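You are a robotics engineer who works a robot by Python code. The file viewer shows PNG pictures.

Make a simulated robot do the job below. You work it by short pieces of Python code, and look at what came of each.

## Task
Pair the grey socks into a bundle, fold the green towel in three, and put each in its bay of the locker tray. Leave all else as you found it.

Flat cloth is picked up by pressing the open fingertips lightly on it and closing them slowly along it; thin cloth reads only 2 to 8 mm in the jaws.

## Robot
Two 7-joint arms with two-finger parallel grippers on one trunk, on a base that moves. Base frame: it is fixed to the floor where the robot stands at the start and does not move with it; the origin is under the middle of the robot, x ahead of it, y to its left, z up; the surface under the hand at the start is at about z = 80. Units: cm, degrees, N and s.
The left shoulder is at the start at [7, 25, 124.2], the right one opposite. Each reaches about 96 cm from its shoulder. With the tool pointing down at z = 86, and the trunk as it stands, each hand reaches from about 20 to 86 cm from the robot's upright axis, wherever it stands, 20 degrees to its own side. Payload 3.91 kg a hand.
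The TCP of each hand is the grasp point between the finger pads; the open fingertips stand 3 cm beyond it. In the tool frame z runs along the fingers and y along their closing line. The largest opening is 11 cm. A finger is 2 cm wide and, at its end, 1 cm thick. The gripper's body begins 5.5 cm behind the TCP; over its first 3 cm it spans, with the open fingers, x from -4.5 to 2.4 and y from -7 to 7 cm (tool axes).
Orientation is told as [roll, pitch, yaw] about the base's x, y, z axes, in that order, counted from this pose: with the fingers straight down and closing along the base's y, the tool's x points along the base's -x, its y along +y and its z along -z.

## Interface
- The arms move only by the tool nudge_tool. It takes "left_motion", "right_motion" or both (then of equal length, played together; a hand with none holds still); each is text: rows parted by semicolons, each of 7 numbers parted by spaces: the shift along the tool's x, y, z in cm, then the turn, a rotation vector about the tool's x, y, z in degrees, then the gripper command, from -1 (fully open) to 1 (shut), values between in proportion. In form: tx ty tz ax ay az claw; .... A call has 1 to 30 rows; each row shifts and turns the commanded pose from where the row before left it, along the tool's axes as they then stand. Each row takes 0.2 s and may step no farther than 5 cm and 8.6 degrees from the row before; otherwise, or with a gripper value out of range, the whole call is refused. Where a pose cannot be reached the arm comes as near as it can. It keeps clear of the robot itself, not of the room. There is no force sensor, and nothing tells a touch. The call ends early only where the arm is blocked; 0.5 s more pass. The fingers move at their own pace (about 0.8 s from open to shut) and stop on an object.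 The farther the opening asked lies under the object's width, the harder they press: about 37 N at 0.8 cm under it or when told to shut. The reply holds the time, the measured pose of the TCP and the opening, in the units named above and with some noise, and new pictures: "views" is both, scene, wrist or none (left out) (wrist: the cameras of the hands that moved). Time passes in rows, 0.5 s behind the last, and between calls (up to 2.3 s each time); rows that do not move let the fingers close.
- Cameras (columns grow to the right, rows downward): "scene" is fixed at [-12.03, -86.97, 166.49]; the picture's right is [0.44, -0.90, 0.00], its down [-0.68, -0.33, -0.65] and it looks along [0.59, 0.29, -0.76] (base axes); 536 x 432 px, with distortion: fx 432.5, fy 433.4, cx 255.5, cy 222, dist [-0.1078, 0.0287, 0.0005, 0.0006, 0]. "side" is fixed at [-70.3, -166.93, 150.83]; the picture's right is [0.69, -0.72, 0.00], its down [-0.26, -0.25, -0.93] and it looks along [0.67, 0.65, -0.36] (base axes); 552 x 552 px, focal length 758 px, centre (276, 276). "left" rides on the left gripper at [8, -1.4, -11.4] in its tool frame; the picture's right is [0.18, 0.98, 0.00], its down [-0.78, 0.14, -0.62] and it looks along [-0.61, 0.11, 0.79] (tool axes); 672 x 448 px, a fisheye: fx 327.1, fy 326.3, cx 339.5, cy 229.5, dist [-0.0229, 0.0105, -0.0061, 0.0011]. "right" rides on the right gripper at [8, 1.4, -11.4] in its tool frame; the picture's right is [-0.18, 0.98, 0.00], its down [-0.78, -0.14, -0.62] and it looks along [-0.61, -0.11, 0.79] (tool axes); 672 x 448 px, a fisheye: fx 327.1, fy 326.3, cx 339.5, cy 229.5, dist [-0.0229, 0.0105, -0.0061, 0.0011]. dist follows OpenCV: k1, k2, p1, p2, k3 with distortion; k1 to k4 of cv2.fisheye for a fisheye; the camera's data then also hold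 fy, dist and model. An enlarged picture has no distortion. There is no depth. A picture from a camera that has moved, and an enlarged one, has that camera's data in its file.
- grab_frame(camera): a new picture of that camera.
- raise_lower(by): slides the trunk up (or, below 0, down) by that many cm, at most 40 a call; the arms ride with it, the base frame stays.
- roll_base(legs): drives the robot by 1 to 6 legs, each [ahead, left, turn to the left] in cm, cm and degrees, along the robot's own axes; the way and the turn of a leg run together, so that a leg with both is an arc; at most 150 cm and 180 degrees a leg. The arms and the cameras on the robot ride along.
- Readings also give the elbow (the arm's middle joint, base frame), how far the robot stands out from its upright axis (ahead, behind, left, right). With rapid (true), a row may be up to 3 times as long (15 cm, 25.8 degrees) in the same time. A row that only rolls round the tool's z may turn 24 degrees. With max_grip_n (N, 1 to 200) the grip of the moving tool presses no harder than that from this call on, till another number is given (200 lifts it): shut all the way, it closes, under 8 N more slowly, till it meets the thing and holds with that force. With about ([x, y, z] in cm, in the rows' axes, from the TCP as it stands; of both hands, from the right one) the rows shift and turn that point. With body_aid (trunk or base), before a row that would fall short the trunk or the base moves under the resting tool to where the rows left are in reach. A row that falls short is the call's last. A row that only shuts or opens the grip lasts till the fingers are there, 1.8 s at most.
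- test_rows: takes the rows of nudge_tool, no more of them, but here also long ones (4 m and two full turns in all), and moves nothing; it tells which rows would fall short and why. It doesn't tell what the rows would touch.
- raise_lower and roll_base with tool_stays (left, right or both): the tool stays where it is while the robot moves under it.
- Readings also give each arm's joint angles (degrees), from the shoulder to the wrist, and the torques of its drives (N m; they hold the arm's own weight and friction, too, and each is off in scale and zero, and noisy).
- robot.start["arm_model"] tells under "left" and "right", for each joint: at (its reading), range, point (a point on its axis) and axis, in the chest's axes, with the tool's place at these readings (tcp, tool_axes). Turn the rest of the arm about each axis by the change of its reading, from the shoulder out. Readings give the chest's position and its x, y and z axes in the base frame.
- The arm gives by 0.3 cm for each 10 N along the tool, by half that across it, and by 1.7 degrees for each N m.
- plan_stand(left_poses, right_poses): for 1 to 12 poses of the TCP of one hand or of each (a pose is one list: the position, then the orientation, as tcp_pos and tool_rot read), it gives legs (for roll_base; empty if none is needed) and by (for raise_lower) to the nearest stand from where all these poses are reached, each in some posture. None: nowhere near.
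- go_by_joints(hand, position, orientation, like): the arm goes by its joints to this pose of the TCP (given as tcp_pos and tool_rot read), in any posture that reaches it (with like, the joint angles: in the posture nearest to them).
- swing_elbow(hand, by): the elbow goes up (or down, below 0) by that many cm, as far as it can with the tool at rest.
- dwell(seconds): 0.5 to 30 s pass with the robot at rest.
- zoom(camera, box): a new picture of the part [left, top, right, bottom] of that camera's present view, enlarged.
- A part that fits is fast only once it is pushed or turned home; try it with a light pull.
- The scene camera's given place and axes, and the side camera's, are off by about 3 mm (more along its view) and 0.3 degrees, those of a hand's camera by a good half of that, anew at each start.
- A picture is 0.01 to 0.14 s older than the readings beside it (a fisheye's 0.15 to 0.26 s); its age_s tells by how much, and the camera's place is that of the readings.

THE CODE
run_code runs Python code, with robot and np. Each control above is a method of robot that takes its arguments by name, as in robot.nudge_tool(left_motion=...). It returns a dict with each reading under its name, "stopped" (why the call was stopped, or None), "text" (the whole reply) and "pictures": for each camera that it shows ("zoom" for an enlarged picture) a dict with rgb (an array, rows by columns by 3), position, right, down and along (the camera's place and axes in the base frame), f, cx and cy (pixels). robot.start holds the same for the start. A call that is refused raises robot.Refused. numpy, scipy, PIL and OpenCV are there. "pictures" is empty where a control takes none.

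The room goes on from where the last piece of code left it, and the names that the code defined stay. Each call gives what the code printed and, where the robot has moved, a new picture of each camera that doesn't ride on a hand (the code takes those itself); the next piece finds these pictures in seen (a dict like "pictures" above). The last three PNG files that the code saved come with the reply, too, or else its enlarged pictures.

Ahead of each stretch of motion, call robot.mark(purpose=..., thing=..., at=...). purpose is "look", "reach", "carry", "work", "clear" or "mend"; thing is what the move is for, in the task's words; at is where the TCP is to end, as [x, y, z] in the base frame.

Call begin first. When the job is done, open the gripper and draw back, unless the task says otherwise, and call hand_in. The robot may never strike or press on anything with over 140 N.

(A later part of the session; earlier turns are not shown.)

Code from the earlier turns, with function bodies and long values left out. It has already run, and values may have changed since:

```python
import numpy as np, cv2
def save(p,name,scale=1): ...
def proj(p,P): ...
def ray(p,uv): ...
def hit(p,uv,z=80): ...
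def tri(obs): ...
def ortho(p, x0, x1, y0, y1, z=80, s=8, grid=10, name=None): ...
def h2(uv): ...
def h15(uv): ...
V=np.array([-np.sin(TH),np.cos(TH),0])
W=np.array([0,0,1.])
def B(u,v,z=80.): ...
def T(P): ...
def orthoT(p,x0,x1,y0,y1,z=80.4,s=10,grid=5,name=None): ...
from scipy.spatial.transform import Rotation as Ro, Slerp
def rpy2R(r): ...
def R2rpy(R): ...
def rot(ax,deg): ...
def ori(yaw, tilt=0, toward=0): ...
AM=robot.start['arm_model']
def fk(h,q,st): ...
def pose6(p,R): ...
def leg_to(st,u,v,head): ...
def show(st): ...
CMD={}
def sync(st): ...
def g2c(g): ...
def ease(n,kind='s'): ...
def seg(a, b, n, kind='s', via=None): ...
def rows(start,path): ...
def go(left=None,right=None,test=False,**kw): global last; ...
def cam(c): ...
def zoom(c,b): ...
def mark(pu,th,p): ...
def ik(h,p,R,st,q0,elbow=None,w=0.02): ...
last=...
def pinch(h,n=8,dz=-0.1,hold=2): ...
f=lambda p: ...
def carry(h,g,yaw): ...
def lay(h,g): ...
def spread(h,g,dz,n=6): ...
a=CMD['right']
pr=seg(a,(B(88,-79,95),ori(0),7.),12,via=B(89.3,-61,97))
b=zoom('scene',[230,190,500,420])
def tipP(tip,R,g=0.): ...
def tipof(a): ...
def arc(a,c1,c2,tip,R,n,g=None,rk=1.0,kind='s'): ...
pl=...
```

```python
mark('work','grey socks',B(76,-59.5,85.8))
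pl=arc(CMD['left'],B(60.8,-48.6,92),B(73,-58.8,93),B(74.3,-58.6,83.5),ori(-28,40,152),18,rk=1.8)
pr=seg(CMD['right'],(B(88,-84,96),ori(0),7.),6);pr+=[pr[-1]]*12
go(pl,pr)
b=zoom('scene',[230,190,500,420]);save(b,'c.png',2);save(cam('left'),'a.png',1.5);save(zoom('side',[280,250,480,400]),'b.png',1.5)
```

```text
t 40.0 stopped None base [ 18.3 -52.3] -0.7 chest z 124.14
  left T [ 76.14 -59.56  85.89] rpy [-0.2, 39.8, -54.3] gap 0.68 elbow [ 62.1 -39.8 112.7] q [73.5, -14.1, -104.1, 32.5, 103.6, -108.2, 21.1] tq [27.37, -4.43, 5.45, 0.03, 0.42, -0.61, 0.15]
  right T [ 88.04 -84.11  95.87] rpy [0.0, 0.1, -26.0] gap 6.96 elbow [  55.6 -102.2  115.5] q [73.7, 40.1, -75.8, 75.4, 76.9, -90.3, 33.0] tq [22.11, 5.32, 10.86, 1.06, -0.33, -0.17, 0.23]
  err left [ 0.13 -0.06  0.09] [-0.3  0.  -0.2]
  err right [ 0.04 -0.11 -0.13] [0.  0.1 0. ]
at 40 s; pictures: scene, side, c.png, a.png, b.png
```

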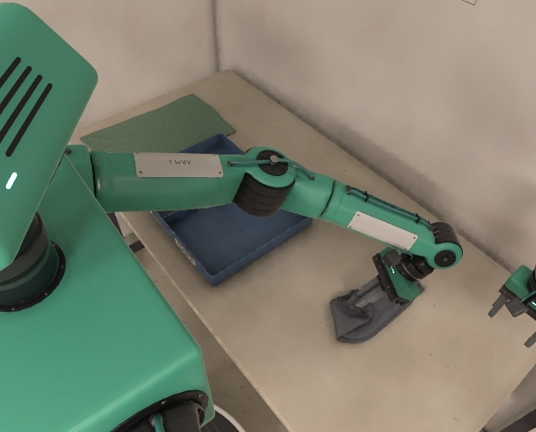

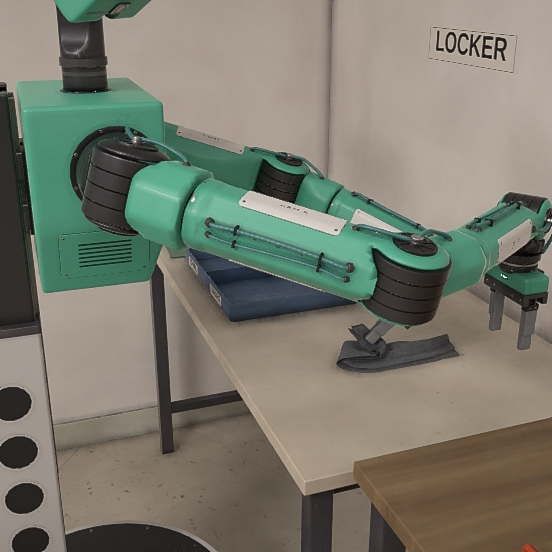

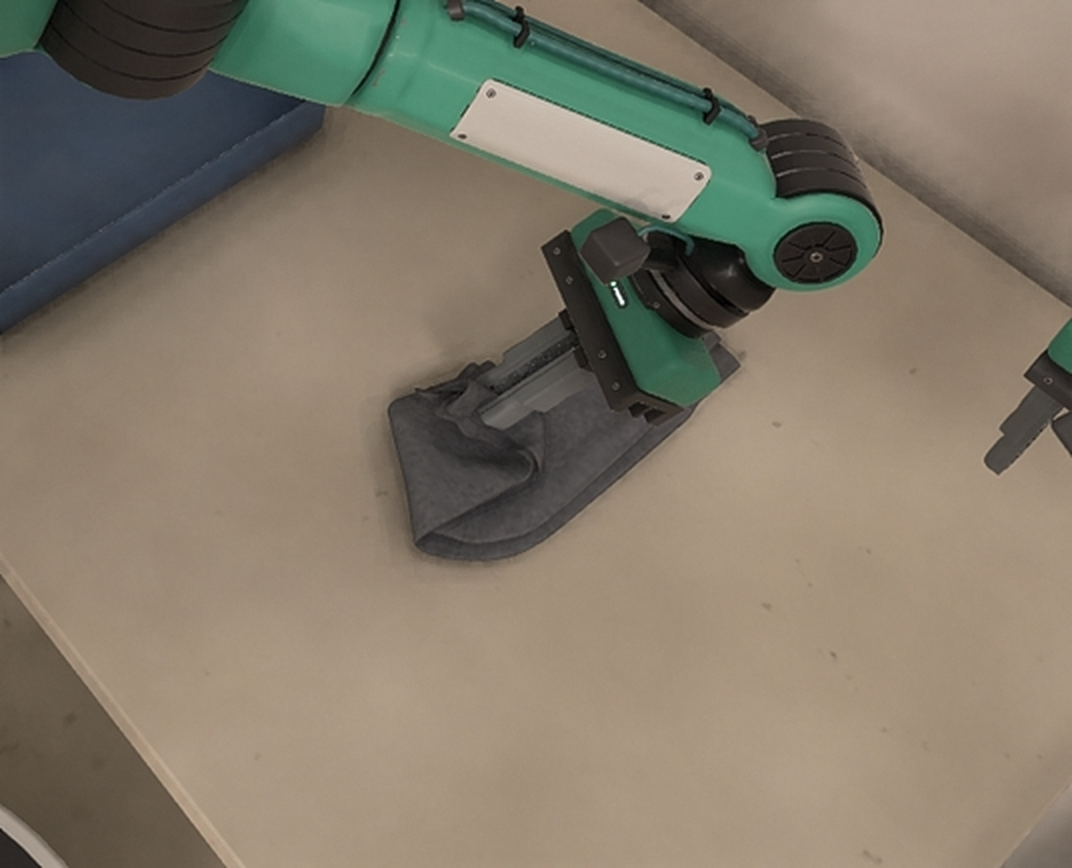

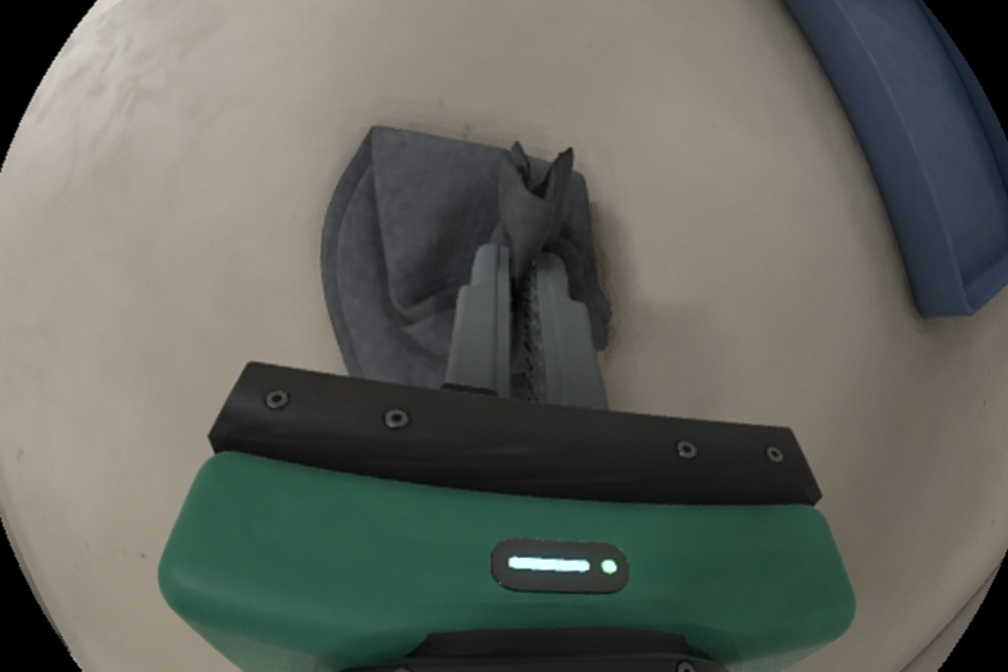

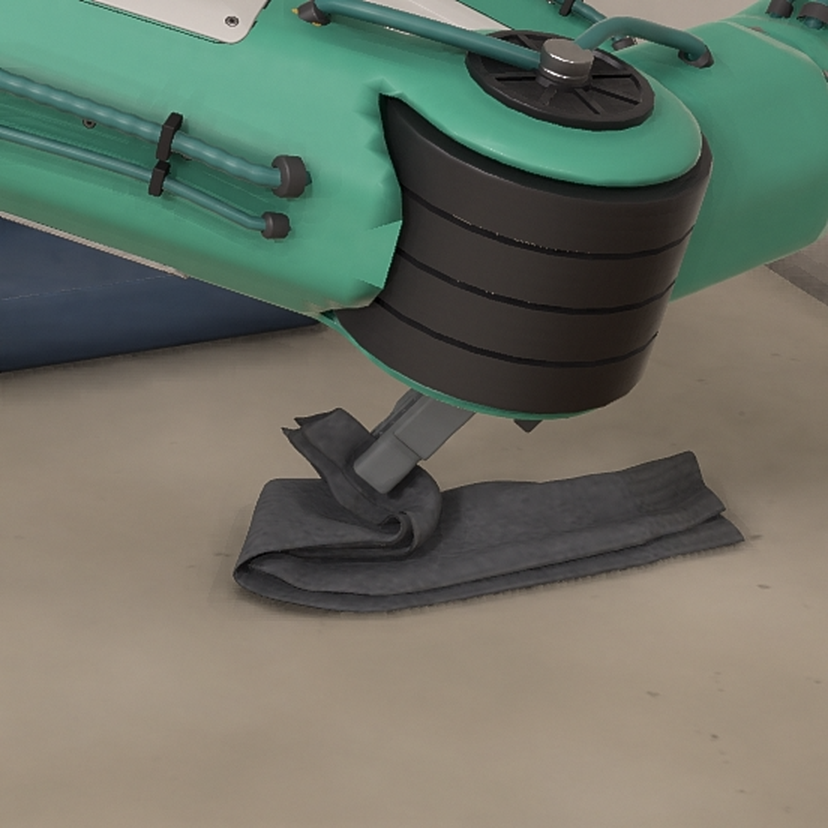

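```python
def jac(h,q,st):
    m=AM[h];R=np.eye(3);t=np.zeros(3);P=[];A=[]
    for i in range(7):
        p=np.array(m['point'][i]);P.append(R@p+t);A.append(R@np.array(m['axis'][i]))
        Ri=rot(m['axis'][i],q[i]-m['at'][i]);t=R@(p-Ri@p)+t;R=R@Ri
    C=np.array(st['chest axes']).T;c=np.array(st['chest position'])
    x=R@np.array(m['tcp'])+t
    J=np.array([np.r_[C@np.cross(a,x-p),C@a] for a,p in zip(A,P)]).T
    return J,C@x+c,C@R@np.array(m['tool_axes']).T,C@P[3]+c
def track(h,q,st,path,kmid=0.0,sub=2,wt=None):
    q=np.array(q,float);lo,hi=np.array(AM[h]['range']).T;mid=(lo+hi)/2;o=[]
    Wi=np.eye(7) if wt is None else np.diag(wt)
    for p,R,_ in path:
        for k in range(4):
            J,x,X,el=jac(h,q,st);e=np.r_[p-x,Ro.from_matrix(R@X.T).as_rotvec()]
            Jp=Wi@J.T@np.linalg.inv(J@Wi@J.T+1e-6*np.eye(6));dq=np.degrees(Jp@e)
            if k==0: dq+=(np.eye(7)-Jp@J)@(kmid*(mid-q)/((hi-lo)/200)**2)
            q=q+dq
        o.append((q.copy(),T(jac(h,q,st)[3])))
    return o
data=[('left',[58.2,8.0,-55.4,91.0,55.1,-115.6,64.9],[63.3,3.8,-91.1,99.3,63.1,-91.6,37.9],10),
('left',[60.7,3.8,-93.0,95.7,60.3,-87.9,35.7],[66.2,24.5,-84.4,120.9,69.0,-96.7,43.5],12),
('left',[66.2,24.5,-84.4,120.9,69.0,-96.7,43.5],[59.7,28.3,-91.1,114.7,59.2,-87.0,36.8],16),
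('right',[75.0,44.5,-74.3,86.4,78.8,-94.3,42.2],[66.5,36.5,-77.1,73.0,72.1,-83.0,37.6],10),
('right',[64.5,34.7,-78.6,69.1,71.7,-79.5,36.1],[73.5,20.0,-78.8,71.1,73.4,-89.6,44.9],12),
('right',[73.5,20.0,-78.8,71.1,73.4,-89.6,44.9],[67.3,12.3,-80.9,57.7,68.9,-81.6,40.5],16),
('right',[67.1,12.2,-80.8,57.4,68.9,-81.4,40.4],[72.6,35.7,-75.5,75.7,75.2,-90.4,37.4],12),
('left',[59.3,28.1,-91.3,114.1,58.8,-87.0,37.1],[73.5,-14.1,-104.1,32.5,103.6,-108.2,21.1],18)]
for h,qa,qb,n in data:
    a=fk(h,qa,last);b=fk(h,qb,last);path=seg((a[0],a[1],0),(b[0],b[1],0),n)
    print(h,[ (track(h,qa,last,path,k)[-1][1]-T(b[2][3])).round(1).tolist() for k in(0,0.005,0.02)])
D=cam('side')
for uv in[(60,520),(42,340),(150,290),(160,104)]:
    d=ray(D,uv);print(uv,[T(D['position']+d*((v-T(D['position'])[1])/(d@V))).round(1).tolist() for v in(-60,-68)])
```

```text
left [[-4.5, -0.7, -7.0], [-4.4, -0.7, -6.8], [-4.0, -0.5, -6.3]]
left [[0.1, 0.0, 0.3], [0.1, 0.0, 0.2], [-0.0, -0.0, -0.0]]
left [[-0.1, 0.0, -0.2], [-0.2, 0.0, -0.3], [-0.3, 0.0, -0.5]]
right [[0.1, -0.1, 0.3], [0.0, -0.0, 0.1], [-0.1, 0.1, -0.4]]
right [[-0.0, 0.0, -0.2], [-0.1, 0.1, -0.4], [-0.2, 0.2, -1.1]]
right [[0.1, -0.0, 0.3], [-0.0, 0.0, -0.0], [-0.3, 0.2, -0.8]]
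right [[0.0, -0.0, 0.1], [-0.0, 0.0, -0.2], [-0.1, 0.2, -0.9]]
left [[-0.9, 0.3, -2.8], [-0.9, 0.3, -2.9], [-1.0, 0.3, -3.1]]
(60, 520) [[11.8, -60.0, 58.0], [11.7, -68.0, 64.1]]
(42, 340) [[12.6, -60.0, 94.8], [12.4, -68.0, 98.5]]
(150, 290) [[31.2, -60.0, 101.2], [29.8, -68.0, 104.5]]
(160, 104) [[34.7, -60.0, 132.6], [33.0, -68.0, 133.8]]
at 40 s; pictures: none, as the robot has not moved
```

```python
def stand(u,v,head,z=124.1):
    R=rot(W,head-26);return {'chest axes':R.T.tolist(),'chest position':B(u,v,z).tolist()}
def conv(a,s_from,s_to):
    Ca=np.array(s_from['chest axes']).T;Cb=np.array(s_to['chest axes']).T
    M=Cb@Ca.T;return (M@(a[0]-np.array(s_from['chest position']))+np.array(s_to['chest position']),M@a[1],a[2])
def towel_paths(h,a0,yaw):
    v={'left':35.3,'right':13.3}[h];P={};a=a0
    def add(k,p):
        nonlocal a;P[k]=p;a=p[-1]
    add('near',seg(a,tipP(B(51.2,v,80.3),ori(yaw)),8))
    add('fold1',arc(a,B(52,v,96),B(72,v,97),B(76.5,v,82),ori(yaw,35,180),16))
    add('far',arc(a,B(80,v,90),B(91,v,90),B(90.8,v,80.3),ori(yaw),10))
    add('fold2',arc(a,B(90,v,96),B(70,v,97),B(66,v,83),ori(yaw,40,0),16))
    add('end',arc(a,B(62,v,90),B(71,v,90),B(71,v,81),ori(yaw),10))
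    return P
def report(h,q,st,P):
    lo,hi=np.array(AM[h]['range']).T
    for k,p in P.items():
        o=track(h,q,st,p);q=o[-1][0];Q=np.array([x[0] for x in o]);E=np.array([x[1] for x in o])
        m=np.minimum(Q-lo,hi-Q).min(0);print('   ',h,k,'margin %.0f j%d'%(m.min(),m.argmin()+1),'elbow end',E[-1].round(0),'vmax %.0f zmin %.0f'%(E[:,1].max(),E[:,2].min()),'j4 %.0f j6 %.0f'%(q[3],q[5]))
    return q
for S in [(20,-5,0,124.1),(24,-10,10,124.1),(27,-15,15,124.1),(30,-12,10,124.1),(30,-18,20,124.1),(28,-8,5,134)]:
    st=stand(*S);print(S)
    for h,yaw in(('left',-90),('right',90)):
        hov=(B(54,{'left':33,'right':10}[h],95+S[3]-124.1),ori(yaw),4.)
        st0=stand(*S[:3]);hov0=(B(54,{'left':33,'right':10}[h],95),ori(yaw),4.)
        q=track(h,last[h+'_joint angles'],last,seg(CMD[h],conv(hov0,st0,last),20))[-1][0]
        report(h,q,st,towel_paths(h,hov,yaw))
```

```text
(20, -5, 0, 124.1)
    left near margin 7 j4 elbow end [ 32.  60. 122.] vmax 60 zmin 122 j4 130 j6 -60
    left fold1 margin 12 j4 elbow end [ 58.  45. 117.] vmax 60 zmin 117 j4 60 j6 -95
    left far margin 20 j6 elbow end [ 58.  44. 117.] vmax 46 zmin 117 j4 57 j6 -66
    left fold2 margin 16 j4 elbow end [ 33.  60. 121.] vmax 60 zmin 118 j4 127 j6 -44
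    left end margin 14 j4 elbow end [ 46.  55. 121.] vmax 60 zmin 121 j4 102 j6 -61
    right near margin 15 j2 elbow end [ 61. -22. 105.] vmax -22 zmin 105 j4 97 j6 -87
    right fold1 margin -14 j2 elbow end [ 56.  -4. 113.] vmax -4 zmin 106 j4 -8 j6 -101
    right far margin -61 j4 elbow end [ 62. -18. 111.] vmax 6 zmin 107 j4 39 j6 -80
    right fold2 margin -85 j4 elbow end [ 25.  10. 126.] vmax 10 zmin 114 j4 -82 j6 -10
    right end margin -87 j4 elbow end [ 41.   7. 124.] vmax 10 zmin 124 j4 -58 j6 -56
(24, -10, 10, 124.1)
    left near margin 11 j4 elbow end [ 27.  56. 121.] vmax 56 zmin 121 j4 126 j6 -60
    left fold1 margin 16 j4 elbow end [ 56.  41. 116.] vmax 56 zmin 116 j4 55 j6 -98
    left far margin 18 j6 elbow end [ 57.  40. 116.] vmax 42 zmin 116 j4 52 j6 -67
    left fold2 margin 20 j4 elbow end [ 28.  56. 120.] vmax 56 zmin 117 j4 123 j6 -38
    left end margin 18 j4 elbow end [ 43.  52. 121.] vmax 56 zmin 121 j4 99 j6 -62
    right near margin 15 j2 elbow end [ 67. -20. 105.] vmax -20 zmin 105 j4 97 j6 -87
    right fold1 margin 8 j2 elbow end [ 67. -15. 109.] vmax -15 zmin 106 j4 29 j6 -98
    right far margin 6 j2 elbow end [ 68. -14. 112.] vmax -14 zmin 110 j4 25 j6 -76
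    right fold2 margin 10 j2 elbow end [ 69. -17. 113.] vmax -16 zmin 112 j4 95 j6 -95
    right end margin 12 j2 elbow end [ 71. -23. 110.] vmax -17 zmin 110 j4 77 j6 -80
(27, -15, 15, 124.1)
    left near margin 15 j4 elbow end [ 24.  51. 122.] vmax 51 zmin 122 j4 122 j6 -60
    left fold1 margin 17 j6 elbow end [ 56.  38. 116.] vmax 51 zmin 116 j4 52 j6 -98
    left far margin 17 j6 elbow end [ 56.  37. 116.] vmax 39 zmin 116 j4 49 j6 -68
    left fold2 margin 24 j4 elbow end [ 25.  51. 120.] vmax 51 zmin 117 j4 119 j6 -31
    left end margin 22 j4 elbow end [ 41.  48. 120.] vmax 51 zmin 120 j4 96 j6 -62
    right near margin 11 j2 elbow end [ 70. -19. 105.] vmax -19 zmin 105 j4 92 j6 -87
    right fold1 margin 11 j2 elbow end [ 71. -18. 108.] vmax -18 zmin 106 j4 35 j6 -96
    right far margin 10 j2 elbow end [ 72. -17. 111.] vmax -17 zmin 109 j4 32 j6 -77
    right fold2 margin 7 j2 elbow end [ 71. -16. 112.] vmax -16 zmin 112 j4 90 j6 -97
    right end margin 8 j2 elbow end [ 74. -23. 109.] vmax -16 zmin 109 j4 76 j6 -82
(30, -12, 10, 124.1)
    left near margin 5 j4 elbow end [ 26.  54. 123.] vmax 54 zmin 123 j4 131 j6 -58
    left fold1 margin 12 j4 elbow end [ 58.  44. 118.] vmax 54 zmin 118 j4 70 j6 -94
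    left far margin 21 j6 elbow end [ 58.  44. 118.] vmax 45 zmin 118 j4 68 j6 -65
    left fold2 margin 15 j4 elbow end [ 29.  54. 122.] vmax 54 zmin 119 j4 127 j6 -34
    left end margin 13 j4 elbow end [ 43.  52. 120.] vmax 54 zmin 120 j4 107 j6 -63
    right near margin 8 j2 elbow end [ 71. -18. 105.] vmax -18 zmin 105 j4 97 j6 -88
    right fold1 margin 9 j2 elbow end [ 73. -19. 107.] vmax -18 zmin 105 j4 45 j6 -96
    right far margin 11 j2 elbow end [ 75. -19. 110.] vmax -19 zmin 107 j4 43 j6 -78
    right fold2 margin 5 j2 elbow end [ 73. -15. 111.] vmax -15 zmin 111 j4 94 j6 -100
    right end margin 5 j2 elbow end [ 75. -23. 108.] vmax -15 zmin 108 j4 82 j6 -83
(30, -18, 20, 124.1)
    left near margin 17 j4 elbow end [ 22.  48. 122.] vmax 48 zmin 122 j4 120 j6 -60
    left fold1 margin 16 j6 elbow end [ 56.  35. 116.] vmax 48 zmin 116 j4 50 j6 -99
    left far margin 17 j6 elbow end [ 56.  35. 116.] vmax 36 zmin 116 j4 47 j6 -69
    left fold2 margin 26 j4 elbow end [ 23.  48. 120.] vmax 48 zmin 117 j4 117 j6 -27
    left end margin 24 j4 elbow end [ 40.  46. 120.] vmax 48 zmin 120 j4 94 j6 -63
    right near margin 10 j2 elbow end [ 72. -17. 105.] vmax -17 zmin 105 j4 91 j6 -87
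    right fold1 margin 10 j2 elbow end [ 76. -21. 107.] vmax -17 zmin 106 j4 45 j6 -94
    right far margin 16 j2 elbow end [ 77. -20. 110.] vmax -20 zmin 107 j4 43 j6 -78
    right fold2 margin 6 j2 elbow end [ 74. -15. 111.] vmax -15 zmin 111 j4 88 j6 -101
    right end margin 7 j2 elbow end [ 77. -23. 108.] vmax -15 zmin 108 j4 78 j6 -84
(28, -8, 5, 134)
    left near margin 2 j4 elbow end [ 38.  57. 129.] vmax 58 zmin 129 j4 122 j6 -46
    left fold1 margin 18 j3 elbow end [ 61.  43. 123.] vmax 58 zmin 123 j4 61 j6 -84
    left far margin 30 j3 elbow end [ 62.  43. 124.] vmax 45 zmin 124 j4 60 j6 -55
    left fold2 margin 21 j4 elbow end [ 38.  57. 127.] vmax 57 zmin 125 j4 118 j6 -40
    left end margin 20 j4 elbow end [ 51.  53. 128.] vmax 57 zmin 128 j4 100 j6 -48
    right near margin 11 j2 elbow end [ 66. -20. 110.] vmax -20 zmin 110 j4 90 j6 -79
    right fold1 margin -6 j2 elbow end [ 64.  -9. 116.] vmax -9 zmin 111 j4 6 j6 -91
    right far margin -741 j4 elbow end [ 66. -10. 117.] vmax -2 zmin 117 j4 -708 j6 -66
    right fold2 margin -699 j4 elbow end [ 69. -13. 120.] vmax -13 zmin 118 j4 -633 j6 -85
    right end margin -650 j4 elbow end [ 72. -20. 118.] vmax -13 zmin 118 j4 -648 j6 -66
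at 40 s; pictures: none, as the robot has not moved
```

```python
for S in [(27,-15,15),(30,-18,20),(30,-21,20),(33,-21,22)]:
    st=stand(*S);print(S)
    hov=(B(52,34,90),ori(-90),4.)
    for ez in(112,104,98):
        q=track('left',last['left_joint angles'],last,seg(CMD['left'],conv(hov,st,last),20))[-1][0]
        for it in range(200):
            J,x,X,el=jac('left',q,st)
            if el[2]<ez:break
            n=np.linalg.svd(J)[2][-1]
            if jac('left',q+n*.5,st)[3][2]>el[2]:n=-n
            q=track('left',q+n*1.,st,[hov])[-1][0]
        print('  ez',ez,q.round(0),T(el).round(0))
        report('left',q,st,towel_paths('left',hov,-90))
    hov=(B(54,10,95),ori(90),4.)
    q=track('right',last['right_joint angles'],last,seg(CMD['right'],conv(hov,st,last),20))[-1][0]
    report('right',q,st,towel_paths('right',hov,90))
```

```text
(27, -15, 15)
  ez 112 [ -5.  73. -14. 128.  66. -87. -65.] [ 18.  48. 112.]
    left near margin 16 j4 elbow end [ 17.  47. 110.] vmax 48 zmin 110 j4 122 j6 -80
    left fold1 margin -13 j6 elbow end [ 52.  35. 104.] vmax 48 zmin 103 j4 52 j6 -121
    left far margin -6 j6 elbow end [ 54.  33. 104.] vmax 35 zmin 104 j4 49 j6 -89
    left fold2 margin 22 j6 elbow end [ 17.  46. 107.] vmax 47 zmin 103 j4 119 j6 -44
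    left end margin 20 j6 elbow end [ 35.  43. 101.] vmax 48 zmin 101 j4 96 j6 -95
  ez 104 [  -9.   60.   -1.  128.   59. -100.  -71.] [ 17.  44. 104.]
    left near margin 16 j6 elbow end [ 15.  43. 103.] vmax 44 zmin 103 j4 122 j6 -92
    left fold1 margin -16 j6 elbow end [ 52.  34. 103.] vmax 45 zmin 101 j4 52 j6 -122
    left far margin -7 j6 elbow end [ 54.  32. 104.] vmax 35 zmin 103 j4 49 j6 -90
    left fold2 margin 20 j6 elbow end [ 16.  43. 102.] vmax 45 zmin 101 j4 119 j6 -50
    left end margin 18 j6 elbow end [ 35.  42. 100.] vmax 46 zmin 100 j4 96 j6 -97
  ez 98 [  -9.   49.    4.  128.   53. -109.  -78.] [17. 40. 98.]
    left near margin 7 j6 elbow end [15. 38. 97.] vmax 40 zmin 97 j4 122 j6 -100
    left fold1 margin -19 j6 elbow end [ 52.  33. 102.] vmax 41 zmin 98 j4 52 j6 -124
    left far margin -9 j6 elbow end [ 54.  31. 103.] vmax 34 zmin 102 j4 49 j6 -92
    left fold2 margin 17 j6 elbow end [15. 38. 97.] vmax 42 zmin 97 j4 119 j6 -56
    left end margin 15 j6 elbow end [35. 40. 98.] vmax 43 zmin 98 j4 96 j6 -100
    right near margin 11 j2 elbow end [ 70. -19. 105.] vmax -19 zmin 105 j4 92 j6 -87
    right fold1 margin 11 j2 elbow end [ 71. -18. 108.] vmax -18 zmin 106 j4 35 j6 -96
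    right far margin 10 j2 elbow end [ 72. -17. 111.] vmax -17 zmin 109 j4 32 j6 -77
    right fold2 margin 7 j2 elbow end [ 71. -16. 112.] vmax -16 zmin 112 j4 90 j6 -97
    right end margin 8 j2 elbow end [ 74. -23. 109.] vmax -16 zmin 109 j4 76 j6 -82
(30, -18, 20)
  ez 112 [  1.  73. -18. 126.  66. -87. -71.] [ 17.  44. 112.]
    left near margin 19 j4 elbow end [ 16.  43. 110.] vmax 44 zmin 110 j4 120 j6 -80
    left fold1 margin -12 j6 elbow end [ 52.  32. 104.] vmax 44 zmin 104 j4 50 j6 -120
    left far margin -5 j6 elbow end [ 54.  31. 105.] vmax 33 zmin 105 j4 47 j6 -88
    left fold2 margin 22 j6 elbow end [ 16.  42. 106.] vmax 43 zmin 103 j4 117 j6 -44
    left end margin 20 j6 elbow end [ 34.  40. 101.] vmax 43 zmin 101 j4 94 j6 -95
  ez 104 [  -5.   60.   -4.  126.   60. -100.  -77.] [ 16.  40. 104.]
    left near margin 16 j6 elbow end [ 14.  39. 102.] vmax 40 zmin 102 j4 120 j6 -92
    left fold1 margin -16 j6 elbow end [ 52.  32. 103.] vmax 41 zmin 101 j4 50 j6 -122
    left far margin -7 j6 elbow end [ 54.  30. 104.] vmax 32 zmin 104 j4 47 j6 -90
    left fold2 margin 20 j6 elbow end [ 15.  38. 101.] vmax 41 zmin 101 j4 117 j6 -51
    left end margin 17 j6 elbow end [34. 39. 99.] vmax 41 zmin 99 j4 94 j6 -98
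  ez 98 [  -6.   49.    3.  126.   53. -110.  -84.] [17. 36. 98.]
    left near margin 6 j6 elbow end [15. 34. 97.] vmax 36 zmin 97 j4 120 j6 -100
    left fold1 margin -19 j6 elbow end [ 52.  31. 102.] vmax 38 zmin 97 j4 50 j6 -123
    left far margin -9 j6 elbow end [ 54.  29. 103.] vmax 31 zmin 103 j4 47 j6 -91
    left fold2 margin 17 j6 elbow end [15. 34. 96.] vmax 38 zmin 96 j4 117 j6 -58
    left end margin 14 j6 elbow end [34. 37. 97.] vmax 39 zmin 97 j4 94 j6 -101
    right near margin 10 j2 elbow end [ 72. -17. 105.] vmax -17 zmin 105 j4 91 j6 -87
    right fold1 margin 10 j2 elbow end [ 76. -21. 107.] vmax -17 zmin 106 j4 45 j6 -94
    right far margin 16 j2 elbow end [ 77. -20. 110.] vmax -20 zmin 107 j4 43 j6 -78
    right fold2 margin 6 j2 elbow end [ 74. -15. 111.] vmax -15 zmin 111 j4 88 j6 -101
    right end margin 7 j2 elbow end [ 77. -23. 108.] vmax -15 zmin 108 j4 78 j6 -84
(30, -21, 20)
  ez 112 [ -3.  73. -12. 122.  68. -87. -76.] [ 16.  41. 112.]
    left near margin 22 j4 elbow end [ 15.  40. 109.] vmax 41 zmin 109 j4 116 j6 -81
    left fold1 margin -12 j6 elbow end [ 53.  29. 105.] vmax 41 zmin 104 j4 45 j6 -119
    left far margin -4 j6 elbow end [ 55.  28. 106.] vmax 30 zmin 105 j4 41 j6 -87
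    left fold2 margin 23 j6 elbow end [ 15.  38. 105.] vmax 40 zmin 103 j4 113 j6 -44
    left end margin 20 j6 elbow end [ 34.  37. 101.] vmax 40 zmin 101 j4 91 j6 -95
  ez 104 [ -7.  60.  -0. 122.  61. -99. -82.] [ 15.  37. 104.]
    left near margin 16 j6 elbow end [ 14.  36. 102.] vmax 37 zmin 102 j4 116 j6 -92
    left fold1 margin -15 j6 elbow end [ 53.  29. 104.] vmax 39 zmin 102 j4 45 j6 -120
    left far margin -5 j6 elbow end [ 55.  27. 105.] vmax 30 zmin 105 j4 41 j6 -88
    left fold2 margin 20 j6 elbow end [ 15.  35. 101.] vmax 38 zmin 101 j4 113 j6 -51
    left end margin 18 j6 elbow end [ 34.  36. 100.] vmax 39 zmin 100 j4 91 j6 -97
  ez 98 [  -6.   49.    6.  122.   53. -109.  -89.] [17. 33. 98.]
    left near margin 6 j6 elbow end [15. 32. 97.] vmax 33 zmin 97 j4 116 j6 -100
    left fold1 margin -18 j6 elbow end [ 53.  28. 103.] vmax 36 zmin 97 j4 45 j6 -121
    left far margin -7 j6 elbow end [ 55.  27. 104.] vmax 29 zmin 104 j4 41 j6 -89
    left fold2 margin 18 j6 elbow end [15. 30. 96.] vmax 35 zmin 96 j4 113 j6 -59
    left end margin 15 j6 elbow end [34. 34. 98.] vmax 36 zmin 97 j4 91 j6 -100
    right near margin 6 j2 elbow end [ 71. -18. 106.] vmax -18 zmin 106 j4 84 j6 -86
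    right fold1 margin 6 j2 elbow end [ 73. -19. 108.] vmax -18 zmin 106 j4 33 j6 -94
    right far margin 9 j2 elbow end [ 75. -19. 111.] vmax -19 zmin 109 j4 31 j6 -77
    right fold2 margin 2 j2 elbow end [ 72. -15. 112.] vmax -15 zmin 112 j4 82 j6 -98
    right end margin 3 j2 elbow end [ 76. -23. 109.] vmax -16 zmin 109 j4 72 j6 -82
(33, -21, 22)
  ez 112 [ -8.  73.  -7. 124.  67. -87. -77.] [ 16.  40. 112.]
    left near margin 20 j4 elbow end [ 15.  39. 109.] vmax 40 zmin 109 j4 118 j6 -81
    left fold1 margin -13 j6 elbow end [ 53.  31. 104.] vmax 40 zmin 103 j4 52 j6 -121
    left far margin -6 j6 elbow end [ 54.  29. 104.] vmax 31 zmin 104 j4 49 j6 -90
    left fold2 margin 21 j6 elbow end [ 15.  37. 105.] vmax 39 zmin 102 j4 115 j6 -45
    left end margin 20 j6 elbow end [ 34.  37. 101.] vmax 39 zmin 101 j4 94 j6 -95
  ez 104 [ -10.   60.    2.  124.   60. -100.  -84.] [ 15.  36. 104.]
    left near margin 16 j6 elbow end [ 14.  35. 102.] vmax 36 zmin 102 j4 118 j6 -92
    left fold1 margin -16 j6 elbow end [ 53.  30. 103.] vmax 38 zmin 102 j4 52 j6 -122
    left far margin -7 j6 elbow end [ 54.  29. 103.] vmax 31 zmin 103 j4 49 j6 -91
    left fold2 margin 19 j6 elbow end [ 15.  33. 100.] vmax 37 zmin 100 j4 115 j6 -52
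    left end margin 17 j6 elbow end [34. 36. 99.] vmax 38 zmin 99 j4 94 j6 -98
  ez 98 [  -8.   49.    8.  124.   53. -109.  -90.] [17. 32. 98.]
    left near margin 7 j6 elbow end [15. 30. 97.] vmax 32 zmin 97 j4 118 j6 -100
    left fold1 margin -19 j6 elbow end [ 53.  29. 102.] vmax 36 zmin 97 j4 52 j6 -124
    left far margin -9 j6 elbow end [ 55.  28. 102.] vmax 30 zmin 102 j4 49 j6 -92
    left fold2 margin 16 j6 elbow end [16. 29. 95.] vmax 35 zmin 95 j4 115 j6 -60
    left end margin 14 j6 elbow end [34. 34. 97.] vmax 36 zmin 96 j4 94 j6 -101
    right near margin 5 j2 elbow end [ 73. -16. 105.] vmax -16 zmin 105 j4 86 j6 -87
    right fold1 margin 6 j2 elbow end [ 78. -22. 106.] vmax -16 zmin 106 j4 46 j6 -92
    right far margin 16 j2 elbow end [ 80. -21. 110.] vmax -21 zmin 107 j4 45 j6 -79
    right fold2 margin 2 j2 elbow end [ 74. -14. 111.] vmax -14 zmin 111 j4 84 j6 -101
    right end margin 3 j2 elbow end [ 79. -22. 108.] vmax -14 zmin 108 j4 77 j6 -84
at 40 s; pictures: none, as the robot has not moved
```

```python
STW=stand(31,-20,20)
hovL=conv((B(54,33,96),ori(-90),4.),STW,last);print(T(hovL[0]),R2rpy(hovL[1]))
a=CMD['left'];o=(a[0]-W*0.4,a[1],5.0)
pl=seg(a,o,4,'l')+[o]
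pl+=arc(o,B(75,-59,96),B(66,-35,98),tipof(hovL),hovL[1],20,g=4.)
go(pl,test=True)
mark('clear','grey socks',hovL[0])
go(pl)
b=zoom('scene',[300,230,460,370]);save(b,'c.png',1.5);d=zoom('side',[310,280,480,400]);save(d,'b.png',1.5);orthoT(b,58,100,-78,-42,z=81,s=18,name='a.png')
```

```text
[ 59.05347177 -11.39332995  95.92451533] [-2.87004880e-01 -2.57608659e-03 -1.36718785e+02]
every row is in reach
t 45.6 stopped None base [ 18.3 -52.3] -0.7 chest z 124.18
  left T [ 59.12 -10.91  95.94] rpy [-0.3, -0.3, -136.8] gap 4.11 elbow [ 30.9  12.  123.6] q [86.4, 85.9, -102.1, 126.6, 80.5, -77.5, -68.4] tq [9.88, 0.55, 9.14, 1.85, 0.08, -0.09, 0.23]
  right T [ 87.94 -83.89  95.98] rpy [0.0, 0.2, -26.0] gap 6.96 elbow [  55.6 -102.2  115.5] q [73.7, 39.9, -75.8, 74.9, 76.9, -90.2, 32.7] tq [21.9, 5.63, 11.01, 1.31, -0.41, -0.14, 0.27]
  err left [0.07 0.49 0.02] [-0.2  0.2 -0.1]
  err right [-0.06  0.11 -0.02] [0.1 0.2 0. ]
at 46 s; pictures: scene, side, c.png, b.png, a.png
```

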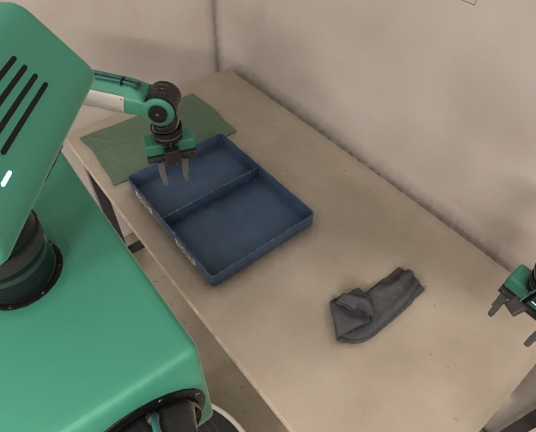

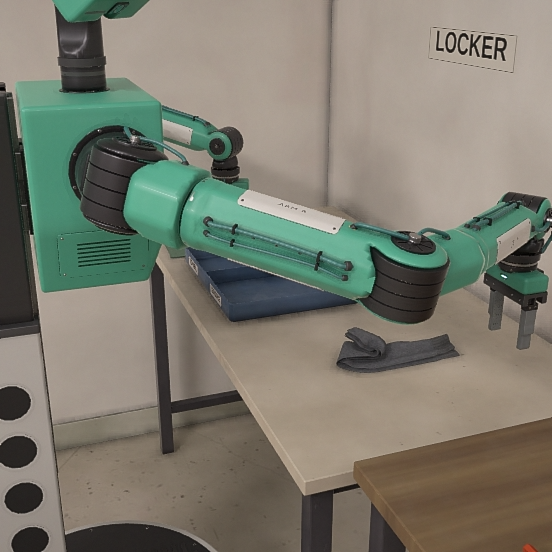

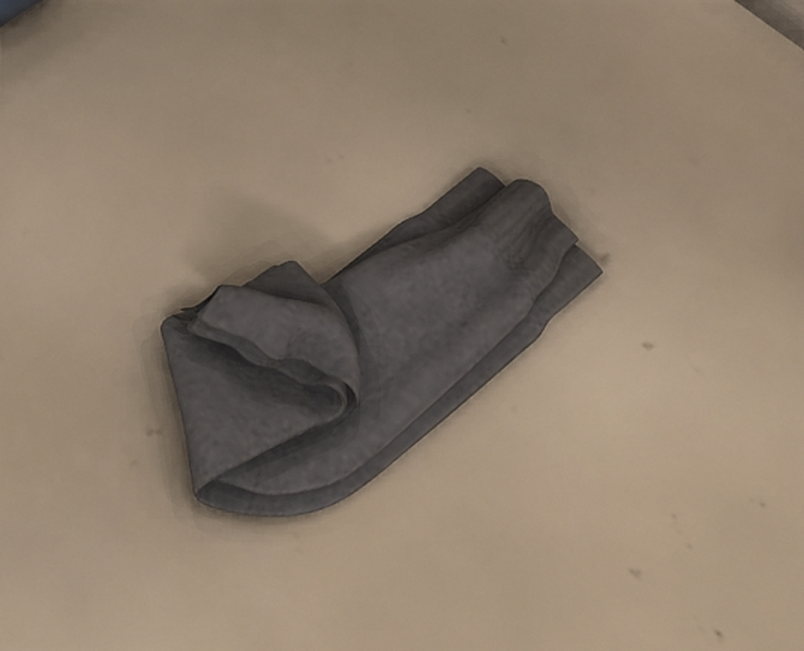

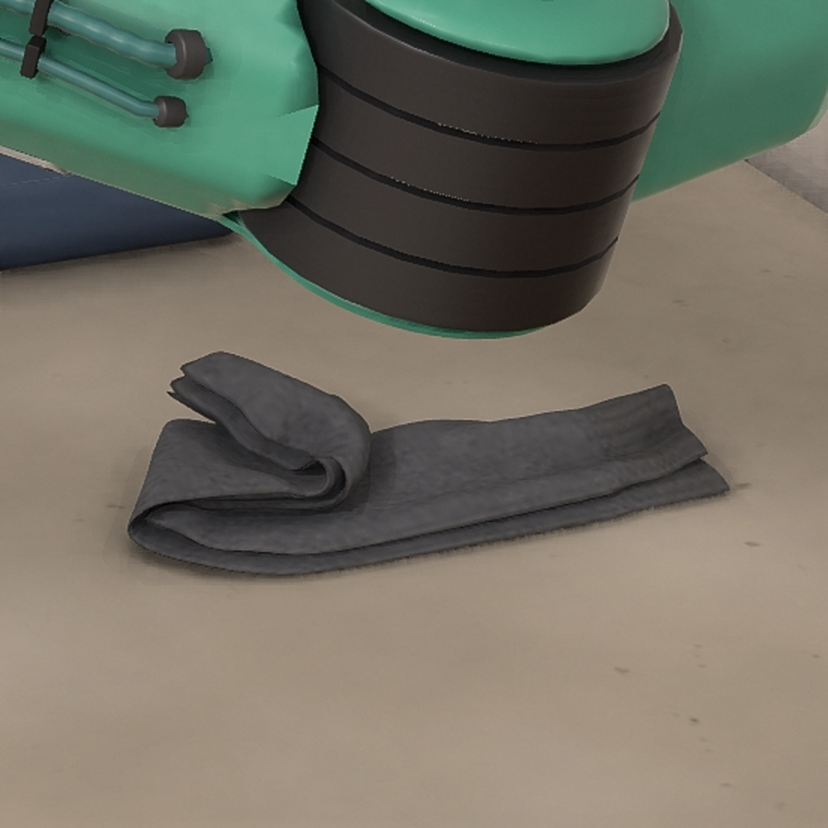

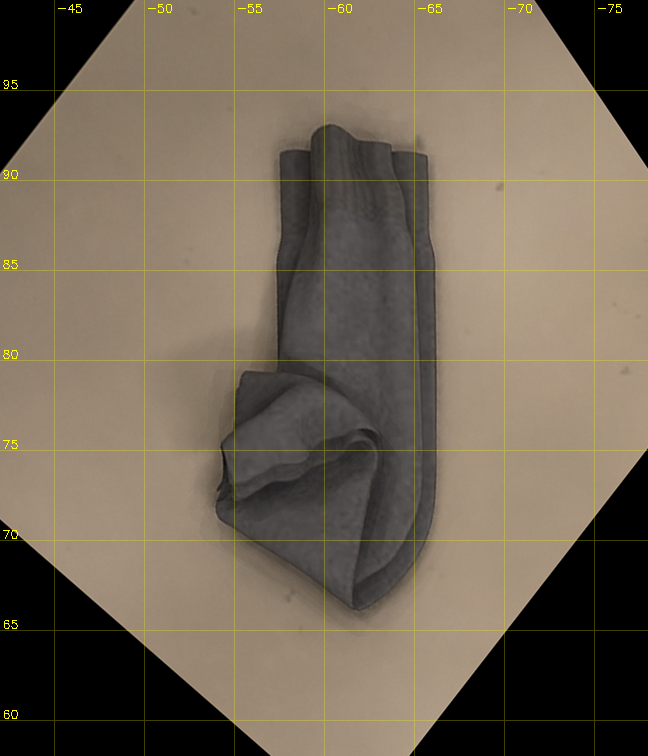

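```python
mark('reach','grey socks',B(89.2,-61.4,83.3))
pr=arc(CMD['right'],B(88.5,-74,94),B(89.2,-61.4,94),B(89.2,-61.4,85),ori(90),15,g=3.8)
go(right=pr,test=True)
go(right=pr)
R6=cam('right');save(R6,'a.png',1.5);orthoT(R6,75,100,-75,-50,z=80.4,s=24,grid=2,name='b.png')
```

```text
every row is in reach
t 49.9 stopped None base [ 18.3 -52.3] -0.7 chest z 124.14
  left T [ 59.1  -10.95  95.92] rpy [-0.2, -0.4, -136.8] gap 4.11 elbow [ 31.2  11.7 123.3] q [86.4, 85.8, -102.1, 126.8, 80.4, -77.5, -68.0] tq [9.9, 1.1, 8.69, 1.7, 0.11, -0.01, 0.18]
  right T [ 89.19 -61.42  88.  ] rpy [0.0, -0.2, 63.8] gap 3.74 elbow [ 62.3 -86.7 112.8] q [72.5, 15.3, -84.8, 62.5, 74.7, -82.4, -43.1] tq [24.27, 2.42, 10.05, 1.58, -0.42, -0.18, 0.27]
  err left [ 0.05  0.44 -0.  ] [-0.3  0.2 -0.1]
  err right [-0.01 -0.02  0.  ] [ 0.2 -0.1 -0.2]
at 50 s; pictures: scene, side, a.png, b.png
```

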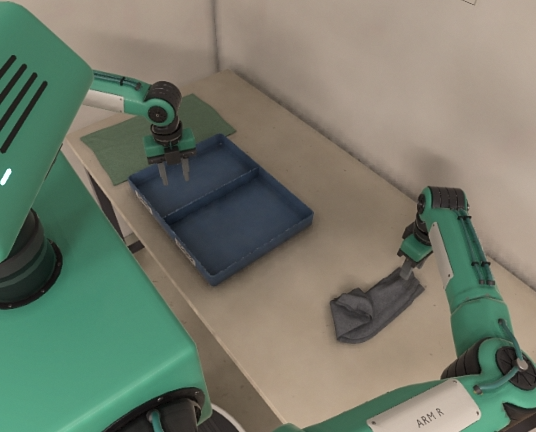

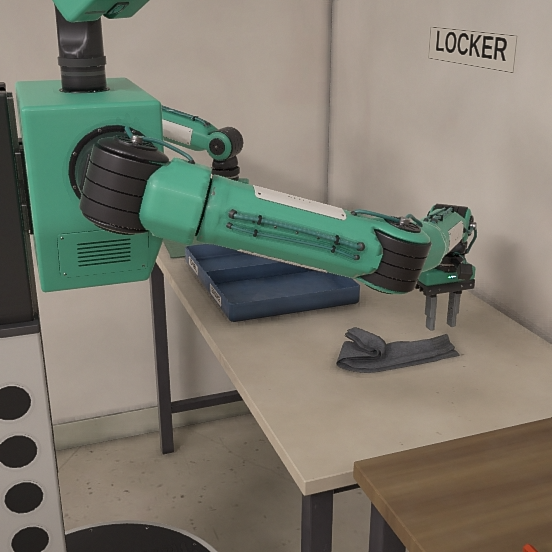

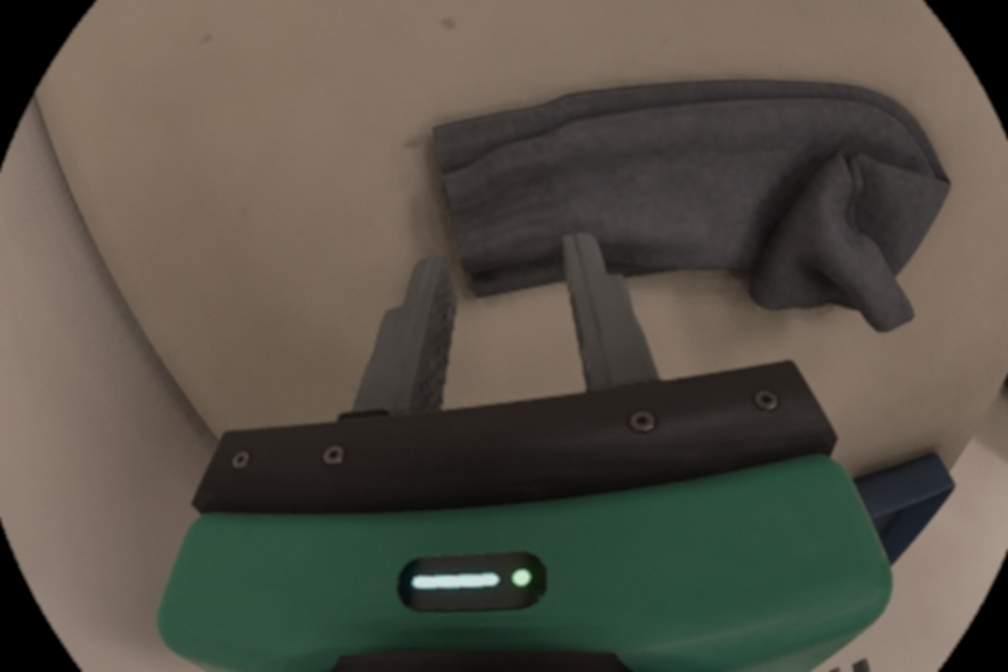

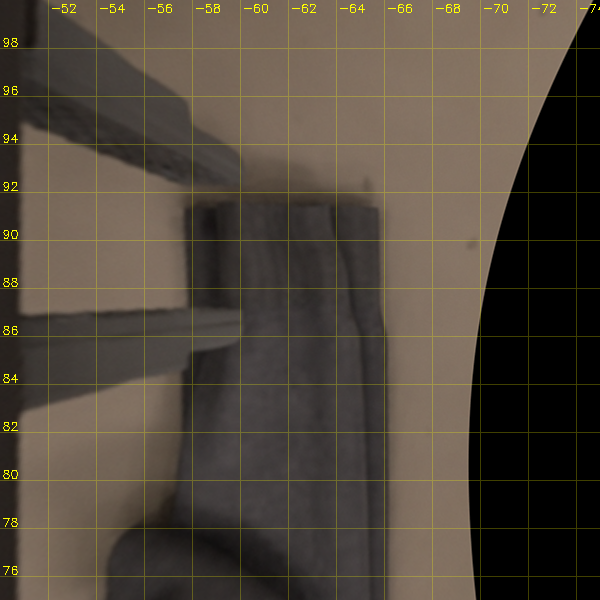

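```python
pr=seg(CMD['right'],(B(88.55,-61.7,83.3),ori(90),3.8),5,'o')
b=(B(88.55,-61.7,83.2),ori(90),3.8)
e=(B(88.0,-61.7,83.2),ori(90),0.)
pr+=[b]+seg(b,e,8,'l')+[e]*2
go(right=pr)
R6=cam('right');save(R6,'a.png',1.5);d=zoom('side',[330,290,480,390]);save(d,'b.png',1.5)
```

```text
t 59.4 stopped None base [ 18.3 -52.3] -0.7 chest z 124.12
  left T [ 59.12 -10.99  95.98] rpy [-0.2, -0.4, -136.8] gap 4.11 elbow [ 31.2  12.  123.5] q [86.4, 85.8, -102.1, 126.7, 80.4, -77.6, -68.0] tq [9.52, 0.38, 8.73, 1.68, 0.08, 0.03, 0.14]
  right T [ 88.21 -61.63  83.61] rpy [0.0, -0.3, 63.8] gap 0.68 elbow [ 61.4 -87.2 110.5] q [69.4, 15.6, -86.6, 62.0, 73.4, -78.4, -43.1] tq [19.66, 2.4, 7.27, 1.01, -0.21, -0.46, 0.2]
  err left [0.07 0.41 0.06] [-0.3  0.2 -0.1]
  err right [0.21 0.07 0.41] [ 0.3 -0.1 -0.2]
at 59 s; pictures: scene, side, a.png, b.png
```

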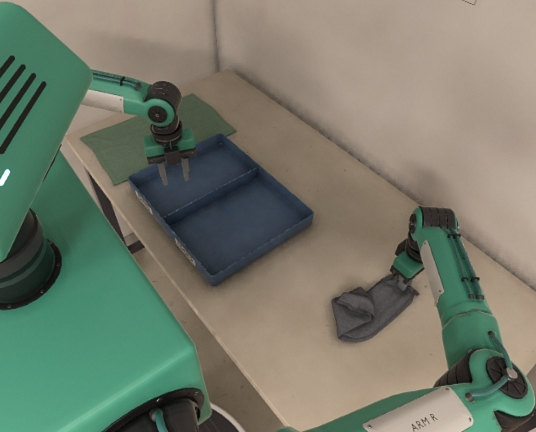

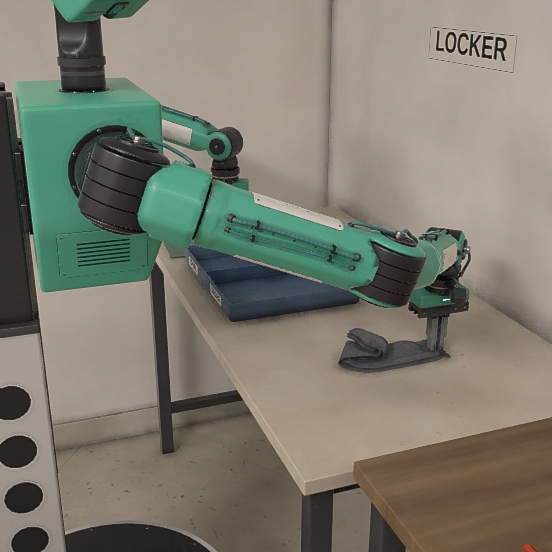

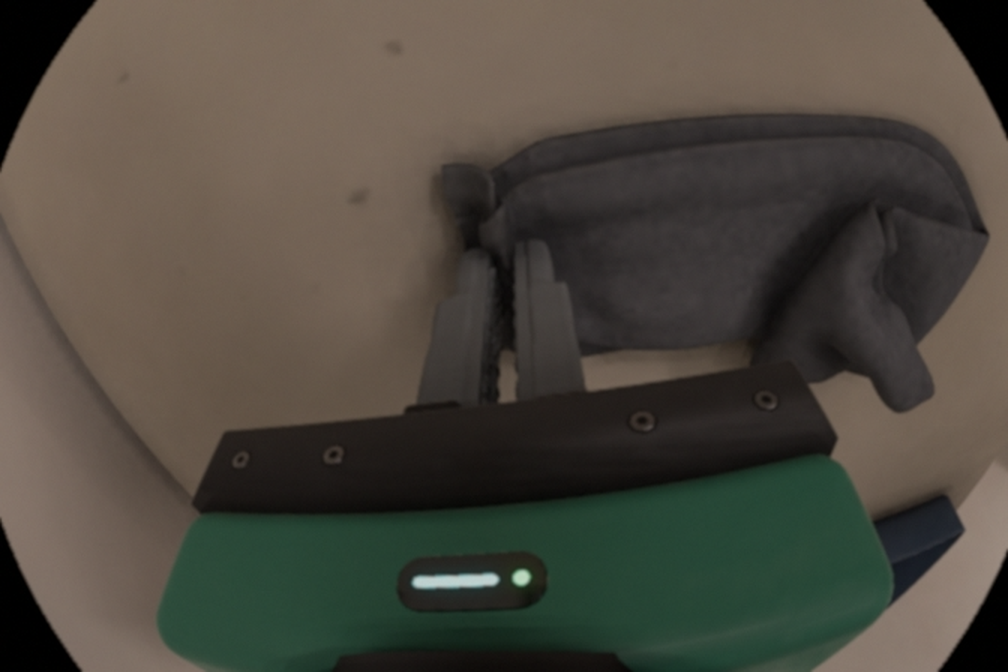

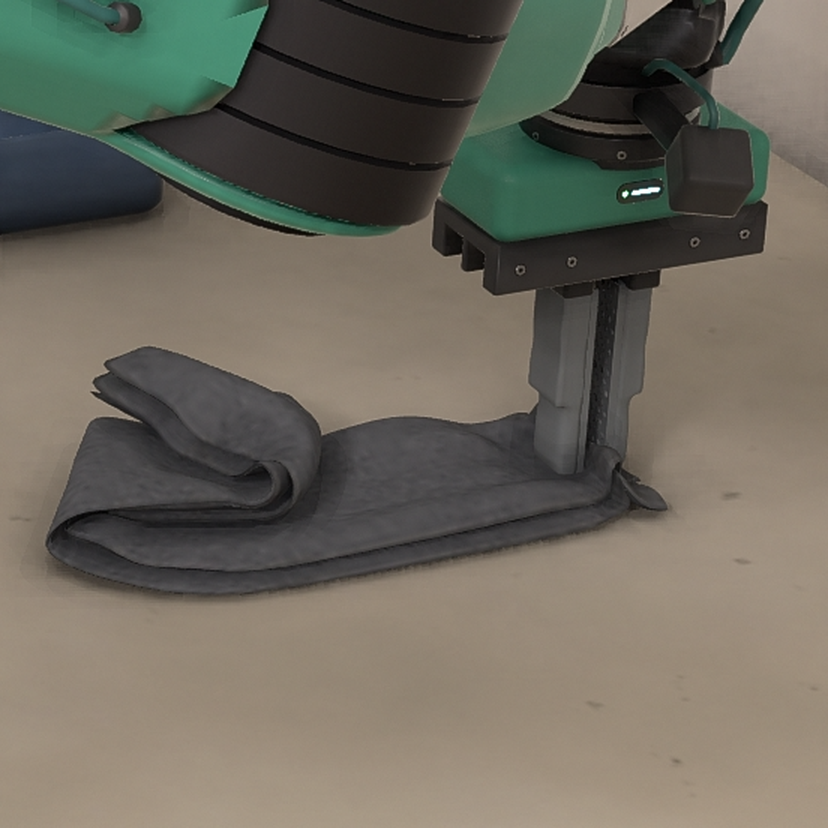

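```python
mark('work','grey socks',B(71.5,-59,87))
pr=arc(CMD['right'],B(87.3,-61.7,91),B(76,-60.2,93),B(73.0,-59.3,85.2),ori(75,45,-15),18,rk=1.3)
go(right=pr,test=True)
go(right=pr)
R6=cam('right');save(R6,'a.png',1.5);d=zoom('side',[300,280,450,390]);save(d,'b.png',1.5);save(zoom('scene',[290,240,450,380]),'c.png',1.5)
```

```text
every row is in reach
t 63.4 stopped None base [ 18.3 -52.3] -0.7 chest z 124.35
  left T [ 59.13 -10.99  95.97] rpy [-0.2, -0.4, -136.8] gap 4.11 elbow [ 30.9  11.8 123.4] q [86.4, 85.7, -102.2, 126.6, 80.4, -77.5, -68.0] tq [9.95, -0.13, 8.36, 1.86, 0.14, 0.01, 0.21]
  right T [ 70.79 -58.75  87.28] rpy [-45.0, 0.1, 49.1] gap 0.59 elbow [ 59.2 -91.5 108.4] q [65.5, 22.5, -102.3, 113.0, 18.1, -96.7, 21.1] tq [16.99, 2.0, 9.9, 2.92, -0.99, -0.35, 0.22]
  err left [0.08 0.4  0.05] [-0.3  0.2 -0.1]
  err right [-0.16 -0.   -0.04] [-0.1  0.1  0.1]
at 63 s; pictures: scene, side, a.png, b.png, c.png
```

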